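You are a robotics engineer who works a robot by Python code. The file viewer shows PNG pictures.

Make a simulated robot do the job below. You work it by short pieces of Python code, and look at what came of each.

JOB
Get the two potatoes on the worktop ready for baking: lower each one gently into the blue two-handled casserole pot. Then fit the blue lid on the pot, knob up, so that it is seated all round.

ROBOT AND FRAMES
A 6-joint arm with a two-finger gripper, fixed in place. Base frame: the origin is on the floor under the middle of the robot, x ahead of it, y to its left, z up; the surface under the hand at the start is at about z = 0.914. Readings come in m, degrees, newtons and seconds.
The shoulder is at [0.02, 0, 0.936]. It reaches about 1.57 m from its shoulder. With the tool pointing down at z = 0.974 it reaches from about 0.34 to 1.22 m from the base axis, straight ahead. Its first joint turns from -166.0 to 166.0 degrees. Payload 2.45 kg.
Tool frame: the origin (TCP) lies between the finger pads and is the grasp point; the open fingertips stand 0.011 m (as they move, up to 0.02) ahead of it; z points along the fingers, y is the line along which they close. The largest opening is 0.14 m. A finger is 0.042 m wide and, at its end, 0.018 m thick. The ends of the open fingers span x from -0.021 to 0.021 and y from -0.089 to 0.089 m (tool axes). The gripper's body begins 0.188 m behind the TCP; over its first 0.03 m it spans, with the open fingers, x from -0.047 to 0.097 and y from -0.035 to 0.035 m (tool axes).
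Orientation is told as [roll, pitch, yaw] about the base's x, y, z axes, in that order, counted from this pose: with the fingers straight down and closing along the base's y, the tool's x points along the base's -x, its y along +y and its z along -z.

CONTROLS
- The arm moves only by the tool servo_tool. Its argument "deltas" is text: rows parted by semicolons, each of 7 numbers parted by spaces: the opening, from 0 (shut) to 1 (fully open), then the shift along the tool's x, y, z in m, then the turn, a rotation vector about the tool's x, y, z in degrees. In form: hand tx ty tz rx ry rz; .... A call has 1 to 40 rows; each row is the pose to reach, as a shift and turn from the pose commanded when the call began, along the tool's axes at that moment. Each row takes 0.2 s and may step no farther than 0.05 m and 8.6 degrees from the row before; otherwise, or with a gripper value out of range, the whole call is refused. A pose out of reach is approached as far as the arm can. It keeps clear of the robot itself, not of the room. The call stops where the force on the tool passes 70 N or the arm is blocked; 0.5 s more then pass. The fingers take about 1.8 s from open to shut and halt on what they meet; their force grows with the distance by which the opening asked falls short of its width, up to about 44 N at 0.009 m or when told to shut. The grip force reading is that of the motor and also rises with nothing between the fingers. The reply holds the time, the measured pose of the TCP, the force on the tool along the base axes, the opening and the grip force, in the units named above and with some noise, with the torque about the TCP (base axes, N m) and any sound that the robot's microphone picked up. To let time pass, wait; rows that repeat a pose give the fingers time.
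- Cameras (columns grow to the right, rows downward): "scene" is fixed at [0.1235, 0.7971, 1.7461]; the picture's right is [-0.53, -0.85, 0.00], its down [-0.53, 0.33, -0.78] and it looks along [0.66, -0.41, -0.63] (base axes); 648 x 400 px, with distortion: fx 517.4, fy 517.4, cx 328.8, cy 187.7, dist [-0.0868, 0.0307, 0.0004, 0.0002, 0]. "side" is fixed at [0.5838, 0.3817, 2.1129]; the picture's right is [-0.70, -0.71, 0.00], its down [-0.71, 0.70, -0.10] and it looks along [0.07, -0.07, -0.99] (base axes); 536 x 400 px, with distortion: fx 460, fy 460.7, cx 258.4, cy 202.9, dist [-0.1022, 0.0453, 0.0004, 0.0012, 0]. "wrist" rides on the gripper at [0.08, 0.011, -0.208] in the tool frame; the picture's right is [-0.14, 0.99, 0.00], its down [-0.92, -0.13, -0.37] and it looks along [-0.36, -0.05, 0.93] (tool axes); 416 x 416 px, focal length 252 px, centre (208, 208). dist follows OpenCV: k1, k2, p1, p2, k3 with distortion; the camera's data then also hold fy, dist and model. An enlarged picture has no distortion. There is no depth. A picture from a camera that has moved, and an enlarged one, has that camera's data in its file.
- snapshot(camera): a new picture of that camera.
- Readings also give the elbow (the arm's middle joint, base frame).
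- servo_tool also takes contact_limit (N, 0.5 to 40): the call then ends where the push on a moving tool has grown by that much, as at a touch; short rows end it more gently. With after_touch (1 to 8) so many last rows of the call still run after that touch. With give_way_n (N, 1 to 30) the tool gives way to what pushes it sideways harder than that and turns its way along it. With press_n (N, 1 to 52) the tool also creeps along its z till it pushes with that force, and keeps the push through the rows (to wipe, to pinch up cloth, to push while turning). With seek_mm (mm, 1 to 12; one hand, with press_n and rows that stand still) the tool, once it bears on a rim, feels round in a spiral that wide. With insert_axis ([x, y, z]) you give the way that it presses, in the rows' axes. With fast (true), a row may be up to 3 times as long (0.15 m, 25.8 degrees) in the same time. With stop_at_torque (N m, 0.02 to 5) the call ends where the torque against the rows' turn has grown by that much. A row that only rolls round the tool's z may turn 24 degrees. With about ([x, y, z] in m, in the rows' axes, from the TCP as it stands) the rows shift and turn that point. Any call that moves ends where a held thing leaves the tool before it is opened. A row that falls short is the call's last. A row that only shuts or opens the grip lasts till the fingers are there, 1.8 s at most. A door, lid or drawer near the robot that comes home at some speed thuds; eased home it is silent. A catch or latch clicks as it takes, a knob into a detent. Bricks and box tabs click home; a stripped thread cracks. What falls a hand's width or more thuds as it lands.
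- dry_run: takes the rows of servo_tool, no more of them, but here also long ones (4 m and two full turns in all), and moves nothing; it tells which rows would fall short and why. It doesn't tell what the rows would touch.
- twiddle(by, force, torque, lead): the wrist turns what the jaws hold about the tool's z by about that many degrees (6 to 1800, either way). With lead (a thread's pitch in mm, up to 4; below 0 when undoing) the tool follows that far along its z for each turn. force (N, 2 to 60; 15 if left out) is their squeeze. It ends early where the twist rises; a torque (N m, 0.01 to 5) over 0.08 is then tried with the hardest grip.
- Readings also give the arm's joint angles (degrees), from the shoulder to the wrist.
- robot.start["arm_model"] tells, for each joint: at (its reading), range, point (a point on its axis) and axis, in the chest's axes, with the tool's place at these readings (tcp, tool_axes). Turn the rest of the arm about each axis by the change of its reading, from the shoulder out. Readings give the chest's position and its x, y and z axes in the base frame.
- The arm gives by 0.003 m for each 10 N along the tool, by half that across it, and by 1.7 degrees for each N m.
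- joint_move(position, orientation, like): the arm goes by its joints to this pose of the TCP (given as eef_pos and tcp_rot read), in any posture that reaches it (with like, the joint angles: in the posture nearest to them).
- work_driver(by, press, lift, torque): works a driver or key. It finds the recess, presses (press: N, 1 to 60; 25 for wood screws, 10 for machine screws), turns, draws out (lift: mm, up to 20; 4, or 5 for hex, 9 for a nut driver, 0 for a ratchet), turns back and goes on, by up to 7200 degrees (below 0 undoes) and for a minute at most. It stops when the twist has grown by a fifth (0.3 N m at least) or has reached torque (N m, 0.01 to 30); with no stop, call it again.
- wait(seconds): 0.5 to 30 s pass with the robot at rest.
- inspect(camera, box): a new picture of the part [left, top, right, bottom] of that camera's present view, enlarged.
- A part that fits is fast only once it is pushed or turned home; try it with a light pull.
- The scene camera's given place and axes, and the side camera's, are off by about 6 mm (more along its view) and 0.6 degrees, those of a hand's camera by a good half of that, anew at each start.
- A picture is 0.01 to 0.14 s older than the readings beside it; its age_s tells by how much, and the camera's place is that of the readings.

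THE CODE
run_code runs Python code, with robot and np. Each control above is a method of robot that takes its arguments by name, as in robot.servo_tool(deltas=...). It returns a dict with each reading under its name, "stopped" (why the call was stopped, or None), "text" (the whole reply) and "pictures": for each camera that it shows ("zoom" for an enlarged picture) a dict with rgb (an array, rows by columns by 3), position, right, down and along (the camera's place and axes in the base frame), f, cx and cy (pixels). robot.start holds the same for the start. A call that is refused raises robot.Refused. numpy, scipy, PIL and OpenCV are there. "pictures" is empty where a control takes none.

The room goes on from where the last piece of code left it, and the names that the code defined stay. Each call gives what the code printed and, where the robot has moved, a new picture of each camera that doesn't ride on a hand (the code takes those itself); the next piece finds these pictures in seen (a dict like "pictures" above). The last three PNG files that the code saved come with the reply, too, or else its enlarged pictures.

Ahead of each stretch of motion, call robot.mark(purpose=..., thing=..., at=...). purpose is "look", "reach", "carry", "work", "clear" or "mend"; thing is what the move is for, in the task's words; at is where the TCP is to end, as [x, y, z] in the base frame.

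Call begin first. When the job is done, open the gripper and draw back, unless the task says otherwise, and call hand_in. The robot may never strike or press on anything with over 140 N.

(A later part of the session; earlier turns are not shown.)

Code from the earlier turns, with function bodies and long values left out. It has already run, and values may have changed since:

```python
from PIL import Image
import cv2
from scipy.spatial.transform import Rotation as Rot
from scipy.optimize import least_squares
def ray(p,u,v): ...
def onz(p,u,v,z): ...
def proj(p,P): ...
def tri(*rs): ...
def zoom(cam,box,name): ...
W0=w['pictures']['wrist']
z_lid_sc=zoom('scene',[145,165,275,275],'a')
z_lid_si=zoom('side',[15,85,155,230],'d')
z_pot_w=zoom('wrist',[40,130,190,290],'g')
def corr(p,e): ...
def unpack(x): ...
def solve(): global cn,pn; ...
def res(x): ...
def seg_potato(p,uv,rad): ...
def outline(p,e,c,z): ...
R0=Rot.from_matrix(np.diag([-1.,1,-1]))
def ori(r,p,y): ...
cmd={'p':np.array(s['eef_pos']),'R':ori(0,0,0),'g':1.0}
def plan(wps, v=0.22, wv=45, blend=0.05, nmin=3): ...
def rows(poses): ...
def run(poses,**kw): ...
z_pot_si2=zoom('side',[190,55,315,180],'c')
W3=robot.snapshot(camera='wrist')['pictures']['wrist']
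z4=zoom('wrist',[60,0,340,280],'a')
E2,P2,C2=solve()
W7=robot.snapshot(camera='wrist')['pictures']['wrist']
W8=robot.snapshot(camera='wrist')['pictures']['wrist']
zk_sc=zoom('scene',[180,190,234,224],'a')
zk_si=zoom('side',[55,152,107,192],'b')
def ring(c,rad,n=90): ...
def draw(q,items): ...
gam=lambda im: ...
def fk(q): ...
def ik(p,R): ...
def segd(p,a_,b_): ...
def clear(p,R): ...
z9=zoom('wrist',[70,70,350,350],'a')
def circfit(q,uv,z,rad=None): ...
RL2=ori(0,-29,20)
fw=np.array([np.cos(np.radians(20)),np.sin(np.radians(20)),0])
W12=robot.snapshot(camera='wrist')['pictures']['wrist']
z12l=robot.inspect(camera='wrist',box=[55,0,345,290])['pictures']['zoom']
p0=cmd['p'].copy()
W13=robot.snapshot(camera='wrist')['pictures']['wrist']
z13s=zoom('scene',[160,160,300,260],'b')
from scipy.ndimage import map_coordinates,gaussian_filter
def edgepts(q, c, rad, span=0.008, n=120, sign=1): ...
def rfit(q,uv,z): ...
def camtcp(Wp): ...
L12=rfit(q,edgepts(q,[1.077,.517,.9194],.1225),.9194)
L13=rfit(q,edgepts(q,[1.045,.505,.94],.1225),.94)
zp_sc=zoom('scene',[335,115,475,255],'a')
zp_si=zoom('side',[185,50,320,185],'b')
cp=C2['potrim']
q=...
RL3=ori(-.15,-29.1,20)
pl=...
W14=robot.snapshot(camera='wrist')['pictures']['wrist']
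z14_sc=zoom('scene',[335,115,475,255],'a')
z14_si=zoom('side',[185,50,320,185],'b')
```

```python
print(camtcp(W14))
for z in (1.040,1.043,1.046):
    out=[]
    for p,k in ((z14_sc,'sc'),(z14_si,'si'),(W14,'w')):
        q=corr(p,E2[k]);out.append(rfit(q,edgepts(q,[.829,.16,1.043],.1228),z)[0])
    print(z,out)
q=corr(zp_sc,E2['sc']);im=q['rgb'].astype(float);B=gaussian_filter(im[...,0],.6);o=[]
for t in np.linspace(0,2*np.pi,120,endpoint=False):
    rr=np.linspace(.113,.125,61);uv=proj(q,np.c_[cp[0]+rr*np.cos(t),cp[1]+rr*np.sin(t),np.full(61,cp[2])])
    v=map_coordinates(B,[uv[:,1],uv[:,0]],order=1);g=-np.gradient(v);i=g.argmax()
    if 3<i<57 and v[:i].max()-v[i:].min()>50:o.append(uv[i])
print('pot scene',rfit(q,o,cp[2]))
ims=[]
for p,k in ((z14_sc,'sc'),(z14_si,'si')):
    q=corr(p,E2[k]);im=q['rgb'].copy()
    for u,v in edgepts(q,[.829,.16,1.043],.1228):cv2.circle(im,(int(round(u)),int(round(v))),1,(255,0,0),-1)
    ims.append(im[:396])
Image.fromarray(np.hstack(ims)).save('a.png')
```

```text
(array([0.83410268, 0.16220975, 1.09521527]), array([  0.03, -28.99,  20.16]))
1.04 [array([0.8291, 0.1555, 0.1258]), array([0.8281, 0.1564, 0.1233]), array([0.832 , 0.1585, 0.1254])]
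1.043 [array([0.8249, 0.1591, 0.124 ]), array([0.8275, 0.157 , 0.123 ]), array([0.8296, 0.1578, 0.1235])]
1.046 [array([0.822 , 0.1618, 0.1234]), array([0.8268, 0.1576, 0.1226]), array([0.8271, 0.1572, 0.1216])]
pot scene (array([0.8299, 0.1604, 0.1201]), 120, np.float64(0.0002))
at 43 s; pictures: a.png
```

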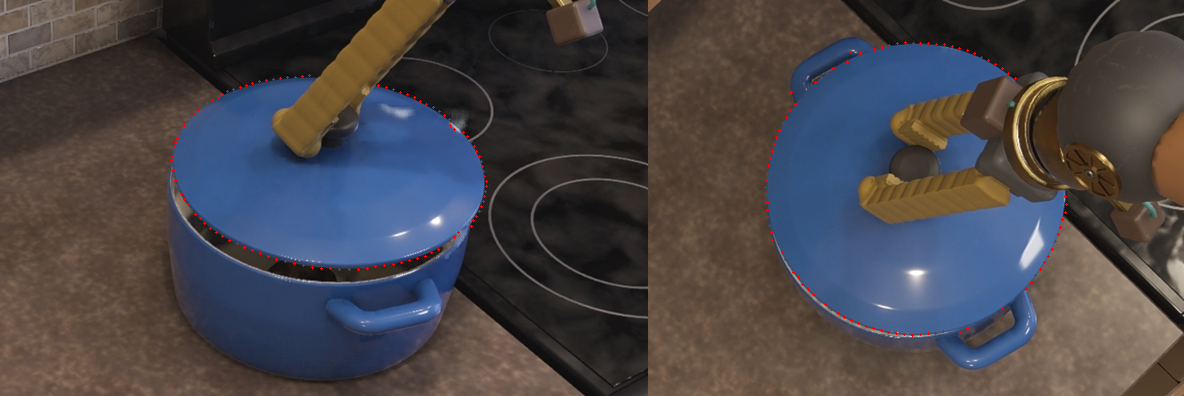

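```python
p0=cmd['p'].copy();d=np.array([.0019,.0033,0])
robot.mark(purpose='carry',thing='blue lid',at=list(p0+d-[0,0,.019]))
pl=[(p0+d*min(1,i/2)-[0,0,.0025*i],RL3,.027/.14) for i in range(1,12)]
r=run(pl,contact_limit=8)
W15=robot.snapshot(camera='wrist')['pictures']['wrist'];print(camtcp(W15))
Image.fromarray(W15['rgb']).resize((832,832),Image.LANCZOS).save('w1.png')
z15_sc=zoom('scene',[335,115,475,255],'a');z15_si=zoom('side',[185,50,320,185],'b')
for z in (1.022,1.025,1.028,1.031):
    print(z,[rfit(corr(p,E2[k]),edgepts(corr(p,E2[k]),[.829,.16,1.026],.1228),z)[0] for p,k in ((z15_sc,'sc'),(z15_si,'si'),(W15,'w'))])
```

```text
time: 45.1
eef_pos: [0.8342, 0.1662, 1.0773]
tcp_rot: [0.0, -29.0, 20.1]
ft_force: [-2.5, 0.1, -9.6]
wrist_torque: [0.58, -0.18, 0.11]
opening: 0.0381
grasp_force: 43.8
joint angles: [-9.6, 11.6, 0.0, 110.8, 10.5, 29.3, -18.4]
elbow: [0.2059, 0.0313, 1.6122]
joints allow a turn about the tool's z of: [190.0, -150.0]
 | stopped: stopped in row 10: the force on the tool changed by as much as was asked; the commanded pose now lies on the row's line, as far along as the tool got | cmd [0.8342 0.1662 1.0773]
["stopped in row 10: the force on the tool changed by as much as was asked; the commanded pose now lies on the row's line, as far along as the tool got"]
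(array([0.83338515, 0.16686049, 1.07681134]), array([  0.16, -29.13,  20.15]))
a (398, 648, 3) {'position': array([0.1235, 0.7971, 1.7461]), 'right': array([-0.5266, -0.8501,  0.    ]), 'down': array([-0.5331,  0.3302, -0.779 ]), 'along': array([ 0.6622, -0.4102, -0.6271]), 'f': 1458.4, 'cx': 107.4, 'cy': 206.5, 'age_s': 0.116}
b (396, 536, 3) {'position': array([0.5838, 0.3817, 2.1129]), 'right': array([-0.7031, -0.7111,  0.    ]), 'down': array([-0.7073,  0.6994, -0.103 ]), 'along': array([ 0.0733, -0.0724, -0.9947]), 'f': 1328.4, 'cx': 285.5, 'cy': 447.2, 'age_s': 0.119}
1.022 [array([0.8297, 0.1598, 0.1239]), array([0.8281, 0.1613, 0.1234]), array([0.8313, 0.1636, 0.1252])]
1.025 [array([0.8267, 0.1625, 0.1234]), array([0.8274, 0.1619, 0.1231]), array([0.8289, 0.1629, 0.1234])]
1.028 [array([0.8238, 0.1651, 0.1229]), array([0.8268, 0.1625, 0.1227]), array([0.8264, 0.1622, 0.1215])]
1.031 [array([0.8209, 0.1678, 0.1223]), array([0.8261, 0.1632, 0.1224]), array([0.8239, 0.1615, 0.1196])]
at 45 s; pictures: scene, side, w1.png, a.png, b.png
```

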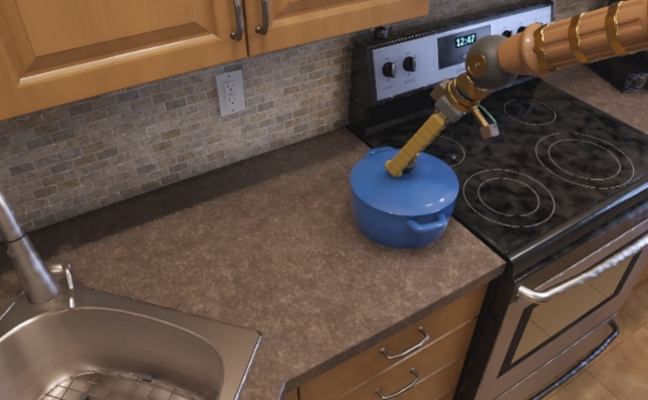

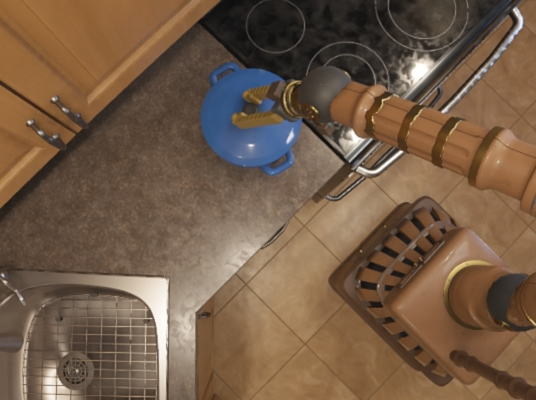

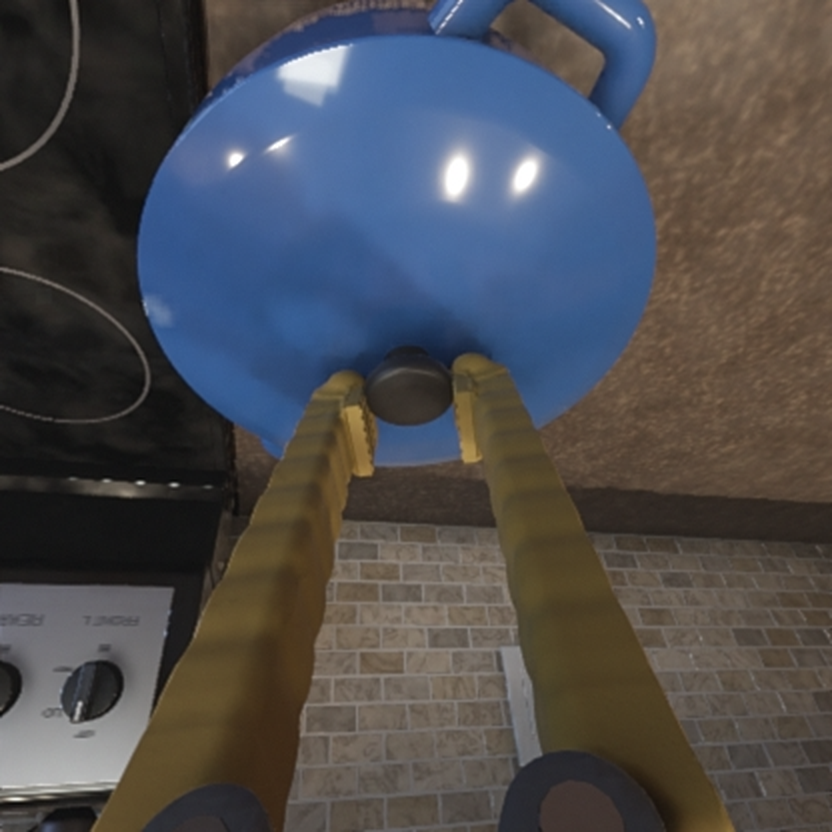

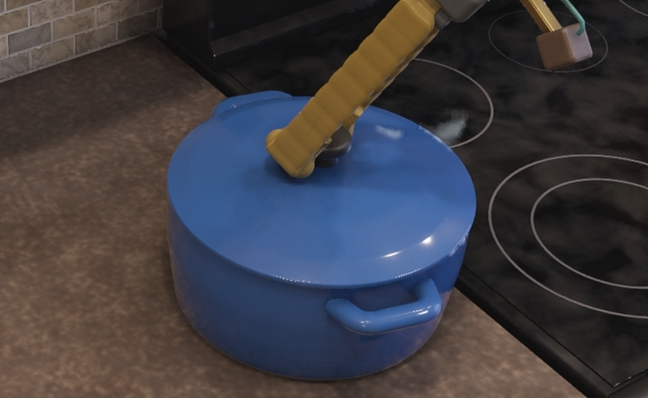

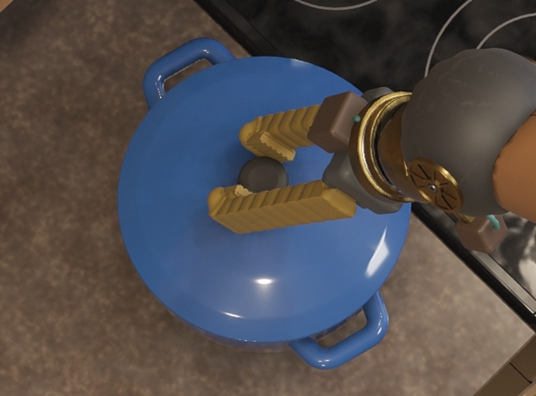

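```python
p0=cmd['p'].copy();Rn=cmd['R'];d=np.array([.0009,-.0007,-.003])
robot.mark(purpose='carry',thing='blue lid',at=list(p0+d))
r=run([(p0+d*t,Rn,.027/.14) for t in (.4,.75,1,1,1)])
z16_sc=zoom('scene',[335,115,475,255],'a');z16_si=zoom('side',[185,50,320,185],'b')
for z in (1.022,1.024,1.026):
    print(z,[rfit(corr(p,E2[k]),edgepts(corr(p,E2[k]),[.829,.16,1.024],.1228),z)[0] for p,k in ((z16_sc,'sc'),(z16_si,'si'))])
```

```text
time: 46.2
eef_pos: [0.8334, 0.1648, 1.0775]
tcp_rot: [-0.1, -29.0, 20.1]
ft_force: [-1.2, 2.0, -1.3]
mean force: [-1.5, 0.04, -1.52]
wrist_torque: [1.0, 0.44, 0.17]
opening: 0.0381
grasp_force: 43.9
joint angles: [-9.5, 11.6, 0.0, 110.9, 10.3, 29.4, -18.3]
elbow: [0.2059, 0.0313, 1.6122]
joints allow a turn about the tool's z of: [190.0, -150.0]
 | stopped: None | cmd [0.8351 0.1655 1.0743]
a (398, 648, 3) {'position': array([0.1235, 0.7971, 1.7461]), 'right': array([-0.5266, -0.8501,  0.    ]), 'down': array([-0.5331,  0.3302, -0.779 ]), 'along': array([ 0.6622, -0.4102, -0.6271]), 'f': 1458.4, 'cx': 107.4, 'cy': 206.5, 'age_s': 0.114}
b (396, 536, 3) {'position': array([0.5838, 0.3817, 2.1129]), 'right': array([-0.7031, -0.7111,  0.    ]), 'down': array([-0.7073,  0.6994, -0.103 ]), 'along': array([ 0.0733, -0.0724, -0.9947]), 'f': 1328.4, 'cx': 285.5, 'cy': 447.2, 'age_s': 0.117}
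1.022 [array([0.829 , 0.1586, 0.1239]), array([0.8277, 0.1599, 0.1234])]
1.024 [array([0.8271, 0.1604, 0.1235]), array([0.8272, 0.1603, 0.1232])]
1.026 [array([0.8252, 0.1622, 0.1232]), array([0.8268, 0.1607, 0.123 ])]
at 46 s; pictures: scene, side, a.png, b.png
```

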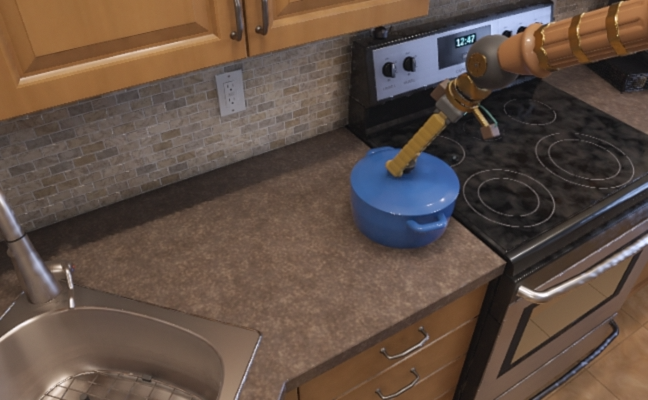

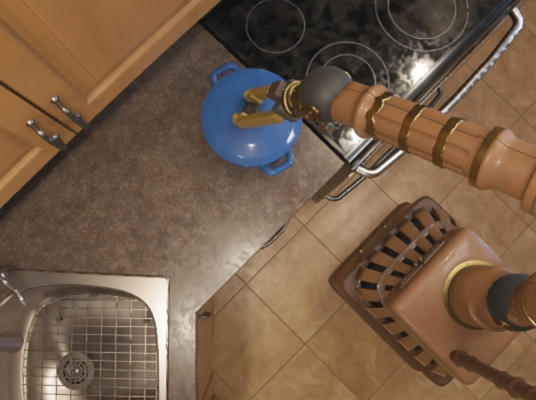

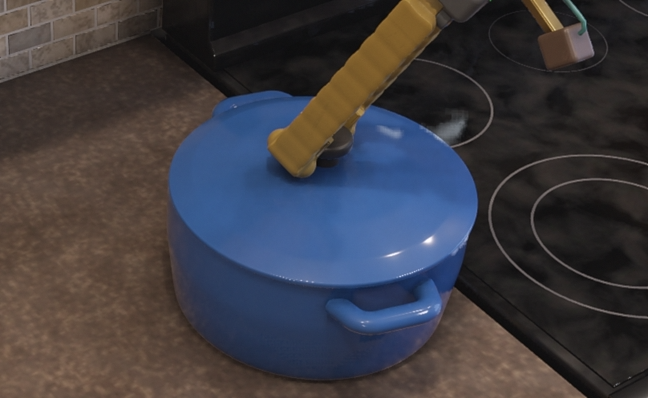

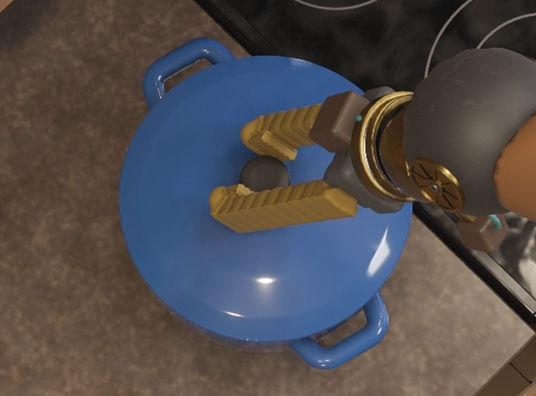

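```python
p0=cmd['p'].copy();pe=p0-.11*fw+[0,0,.15]
robot.mark(purpose='clear',thing='blue lid',at=list(pe))
p1=p0+[0,0,.001]
pre_=[(p1,Rn,.036/.14),(p1,Rn,.07/.14)]
save=dict(cmd);cmd.update(p=p1,g=.07/.14)
pl=pre_+plan([(p0-.015*fw+[0,0,.045],Rn,.078),(pe,Rn,.10)],v=.16)
cmd.update(save)
r=run(pl)
W17=robot.snapshot(camera='wrist')['pictures']['wrist']
uv=proj(corr(W17,E2['w']),[.829,.16,1.0])[0];print(uv)
z17_w=zoom('wrist',[int(uv[0])-105,int(uv[1])-105,int(uv[0])+105,int(uv[1])+105],'c')
z17_sc=zoom('scene',[342,140,468,252],'a');z17_si=zoom('side',[190,57,312,179],'b')
# free circle in space through the lid's outline in both fixed cameras
obs=[(corr(p,E2[k]),edgepts(corr(p,E2[k]),[.828,.16,1.024],.1228,span=.005)) for p,k in ((z17_sc,'sc'),(z17_si,'si'))]
rays=[ray(q,u,v) for q,e in obs for u,v in e]
def f(x):
    n=np.array([x[4],x[5],1.]);return [np.linalg.norm(o+d*((x[:3]-o)@n)/(d@n)-x[:3])-x[3] for o,d in rays]
sol=least_squares(f,[.828,.16,1.024,.123,0,0],loss='cauchy',f_scale=.0005);print(sol.x[:4].round(4),np.degrees(sol.x[4:]).round(2),len(rays))
```

```text
time: 49.5
eef_pos: [0.7305, 0.1283, 1.2224]
tcp_rot: [0.2, -29.2, 20.0]
ft_force: [0.0, -0.6, 1.3]
wrist_torque: [0.01, -0.03, 0.02]
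opening: 0.0987
grasp_force: 0.0
joint angles: [-7.6, -1.1, 0.0, 110.3, 9.0, 42.6, -17.5]
elbow: [0.0549, 0.0054, 1.6391]
joints allow a turn about the tool's z of: [190.0, -150.0]
 | stopped: None | cmd [0.7317 0.1279 1.2243]
[203.0128519  146.81631491]
c (416, 416, 3) {'position': array([0.5684, 0.0817, 1.3641]), 'right': array([-0.2261,  0.9717,  0.0696]), 'down': array([0.6291, 0.0911, 0.772 ]), 'along': array([ 0.7437,  0.2183, -0.6318]), 'f': 499.0, 'cx': 217.9, 'cy': 330.8, 'age_s': 0.112}
a (398, 648, 3) {'position': array([0.1235, 0.7971, 1.7461]), 'right': array([-0.5266, -0.8501,  0.    ]), 'down': array([-0.5331,  0.3302, -0.779 ]), 'along': array([ 0.6622, -0.4102, -0.6271]), 'f': 1824.4, 'cx': 53.5, 'cy': 169.3, 'age_s': 0.126}
b (396, 536, 3) {'position': array([0.5838, 0.3817, 2.1129]), 'right': array([-0.7031, -0.7111,  0.    ]), 'down': array([-0.7073,  0.6994, -0.103 ]), 'along': array([ 0.0733, -0.0724, -0.9947]), 'f': 1471.0, 'cx': 292.2, 'cy': 471.8, 'age_s': 0.129}
[0.8278 0.1603 1.024  0.1231] [-0.49  0.48] 177
at 49 s; pictures: scene, side, c.png, a.png, b.png
```

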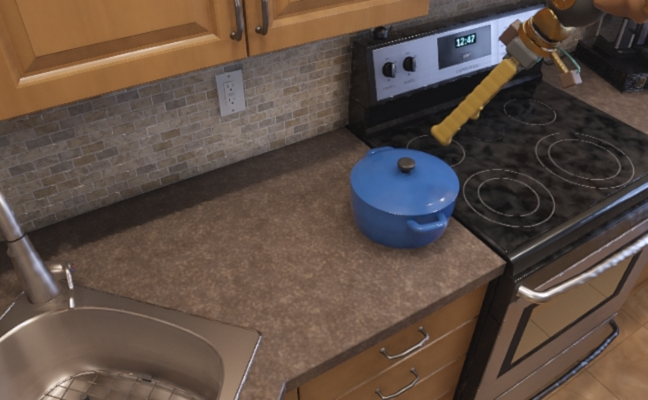

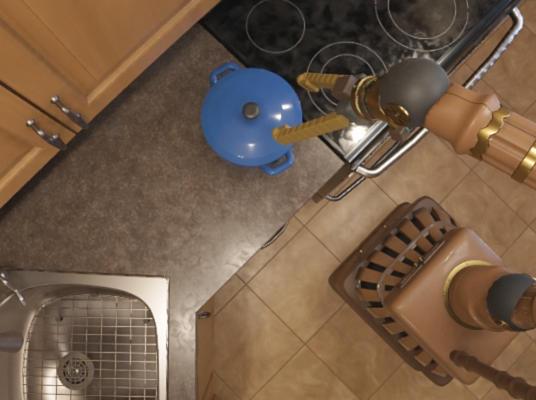

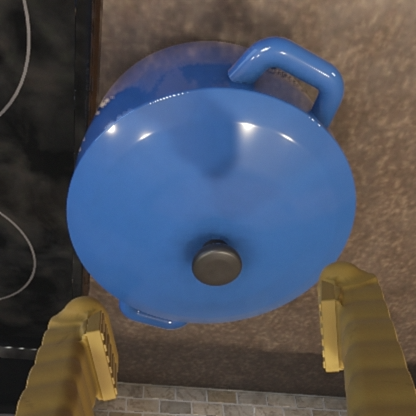

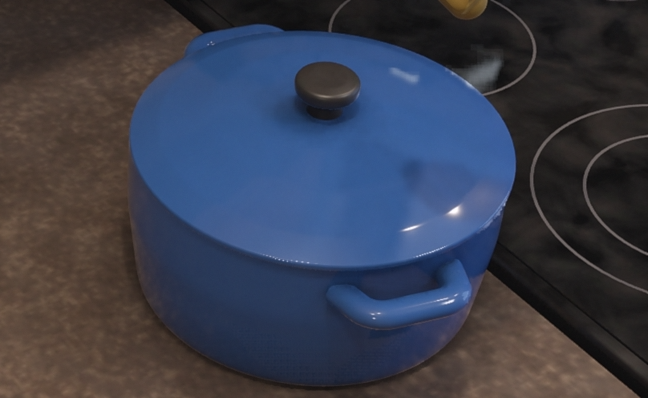

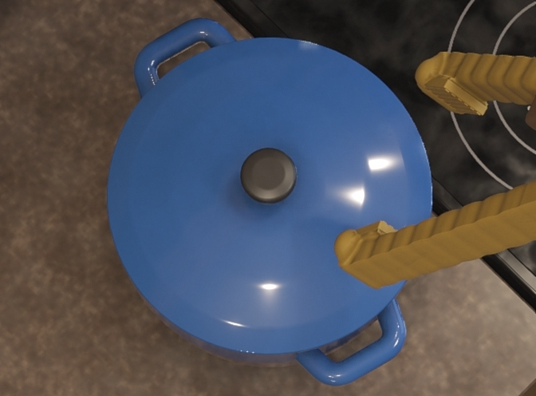

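```python
print(tri(ray(corr(z17_sc,E2['sc']),327.5,85.5),ray(corr(z17_si,E2['si']),268,175.5),ray(corr(z17_w,E2['w']),217,264)))
za=zoom('scene',[345,175,415,225],'a');zb=zoom('scene',[400,175,470,225],'b')
```

```text
(array([0.82749871, 0.16218633, 1.06993384]), [np.float64(0.002001036638790501), np.float64(0.0009364603119211696), np.float64(0.001755999450332406)])
a (398, 648, 3) {'position': array([0.1235, 0.7971, 1.7461]), 'right': array([-0.5266, -0.8501,  0.    ]), 'down': array([-0.5331,  0.3302, -0.779 ]), 'along': array([ 0.6622, -0.4102, -0.6271]), 'f': 4109.0, 'cx': -83.8, 'cy': 101.0, 'age_s': 0.126}
b (398, 648, 3) {'position': array([0.1235, 0.7971, 1.7461]), 'right': array([-0.5266, -0.8501,  0.    ]), 'down': array([-0.5331,  0.3302, -0.779 ]), 'along': array([ 0.6622, -0.4102, -0.6271]), 'f': 4087.1, 'cx': -519.1, 'cy': 101.1, 'age_s': 0.126}
at 49 s; pictures: a.png, b.png
```

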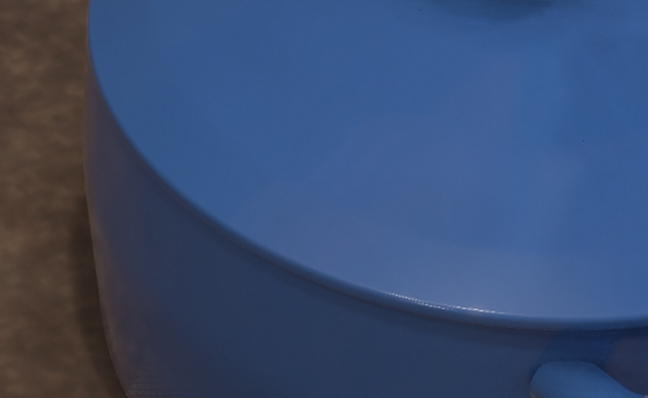

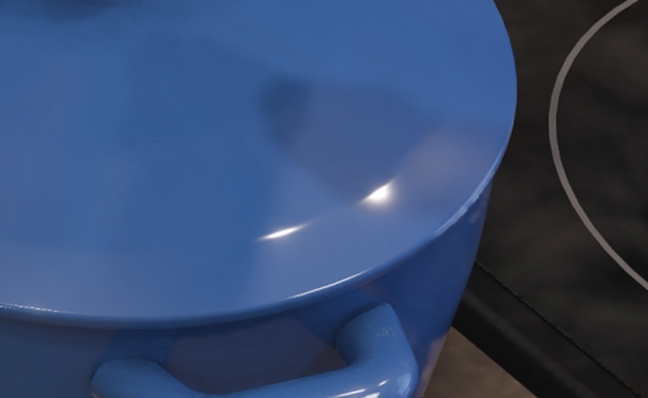

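```python
print('knob on pot',tri(ray(corr(z17_sc,E2['sc']),327.5,85.5),ray(corr(z17_si,E2['si']),268,175.5)))
print('knob on worktop',tri(ray(corr(zk_sc,E2['sc']),314,189),ray(corr(zk_si,E2['si']),267,204.5)))
obs=[(corr(p,E2[k]),edgepts(corr(p,E2[k]),[1.0455,.5585,.9194],.1228,span=.005)) for p,k in ((z_lid_sc,'sc'),(z_lid_si,'si'))]
rays=[ray(q,u,v) for q,e in obs for u,v in e]
sol=least_squares(f,[1.045,.558,.92,.123,0,0],loss='cauchy',f_scale=.0005);print('lid flat on worktop',sol.x[:4].round(4),np.degrees(sol.x[4:]).round(2))
q=corr(z17_sc,E2['sc'])
Image.fromarray(draw(q,[(ring(np.array([.8278,.1603,1.024]),.1232),(255,0,0))])).resize((1296,796),Image.LANCZOS).save('a.png')
```

```text
knob on pot (array([0.82857485, 0.16030368, 1.06633789]), [np.float64(0.0003445397181862526), np.float64(0.0003445397181863666)])
knob on worktop (array([1.0466218, 0.5589349, 0.961835 ]), [np.float64(3.548305802611447e-05), np.float64(3.5483058026040575e-05)])
lid flat on worktop [1.0466 0.5588 0.9179 0.1228] [-0.8   0.07]
at 49 s; pictures: a.png
```

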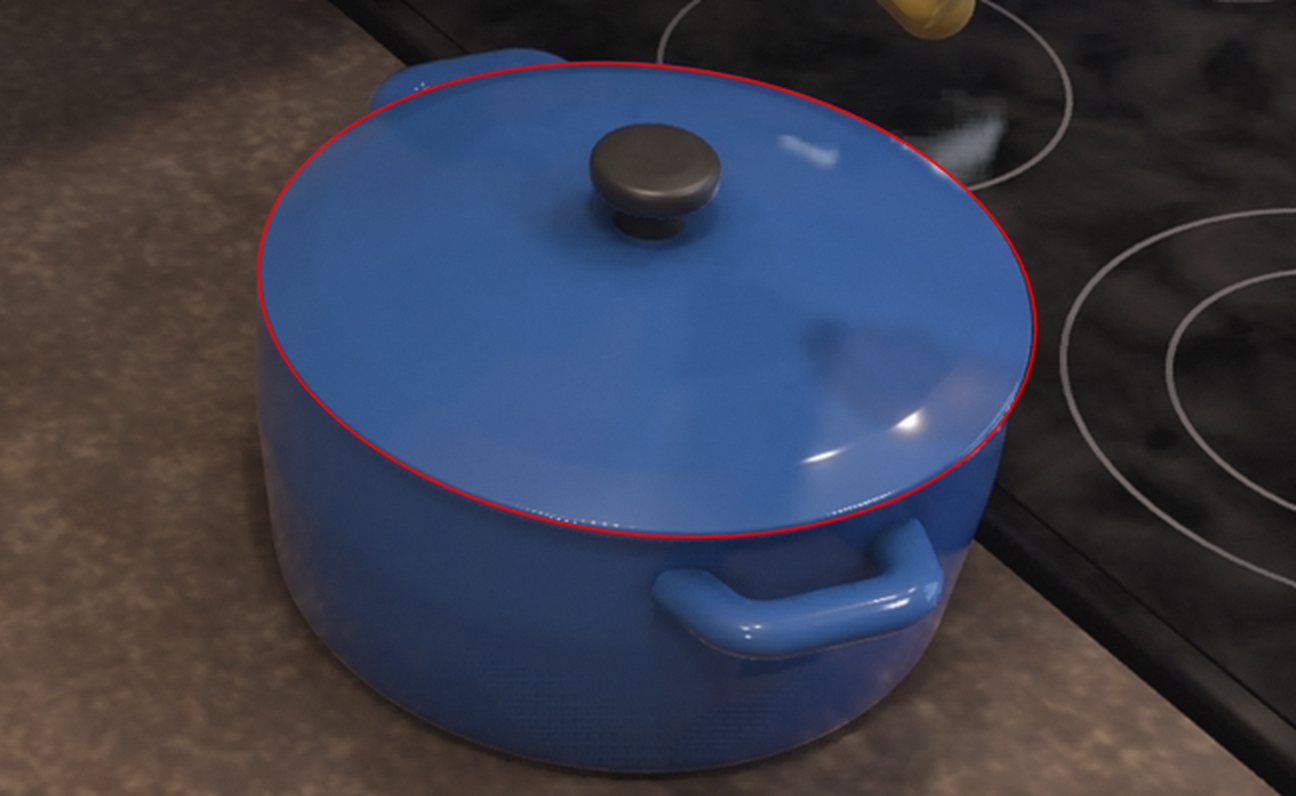

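Request:
hand_in()

```text
Handed in.
```

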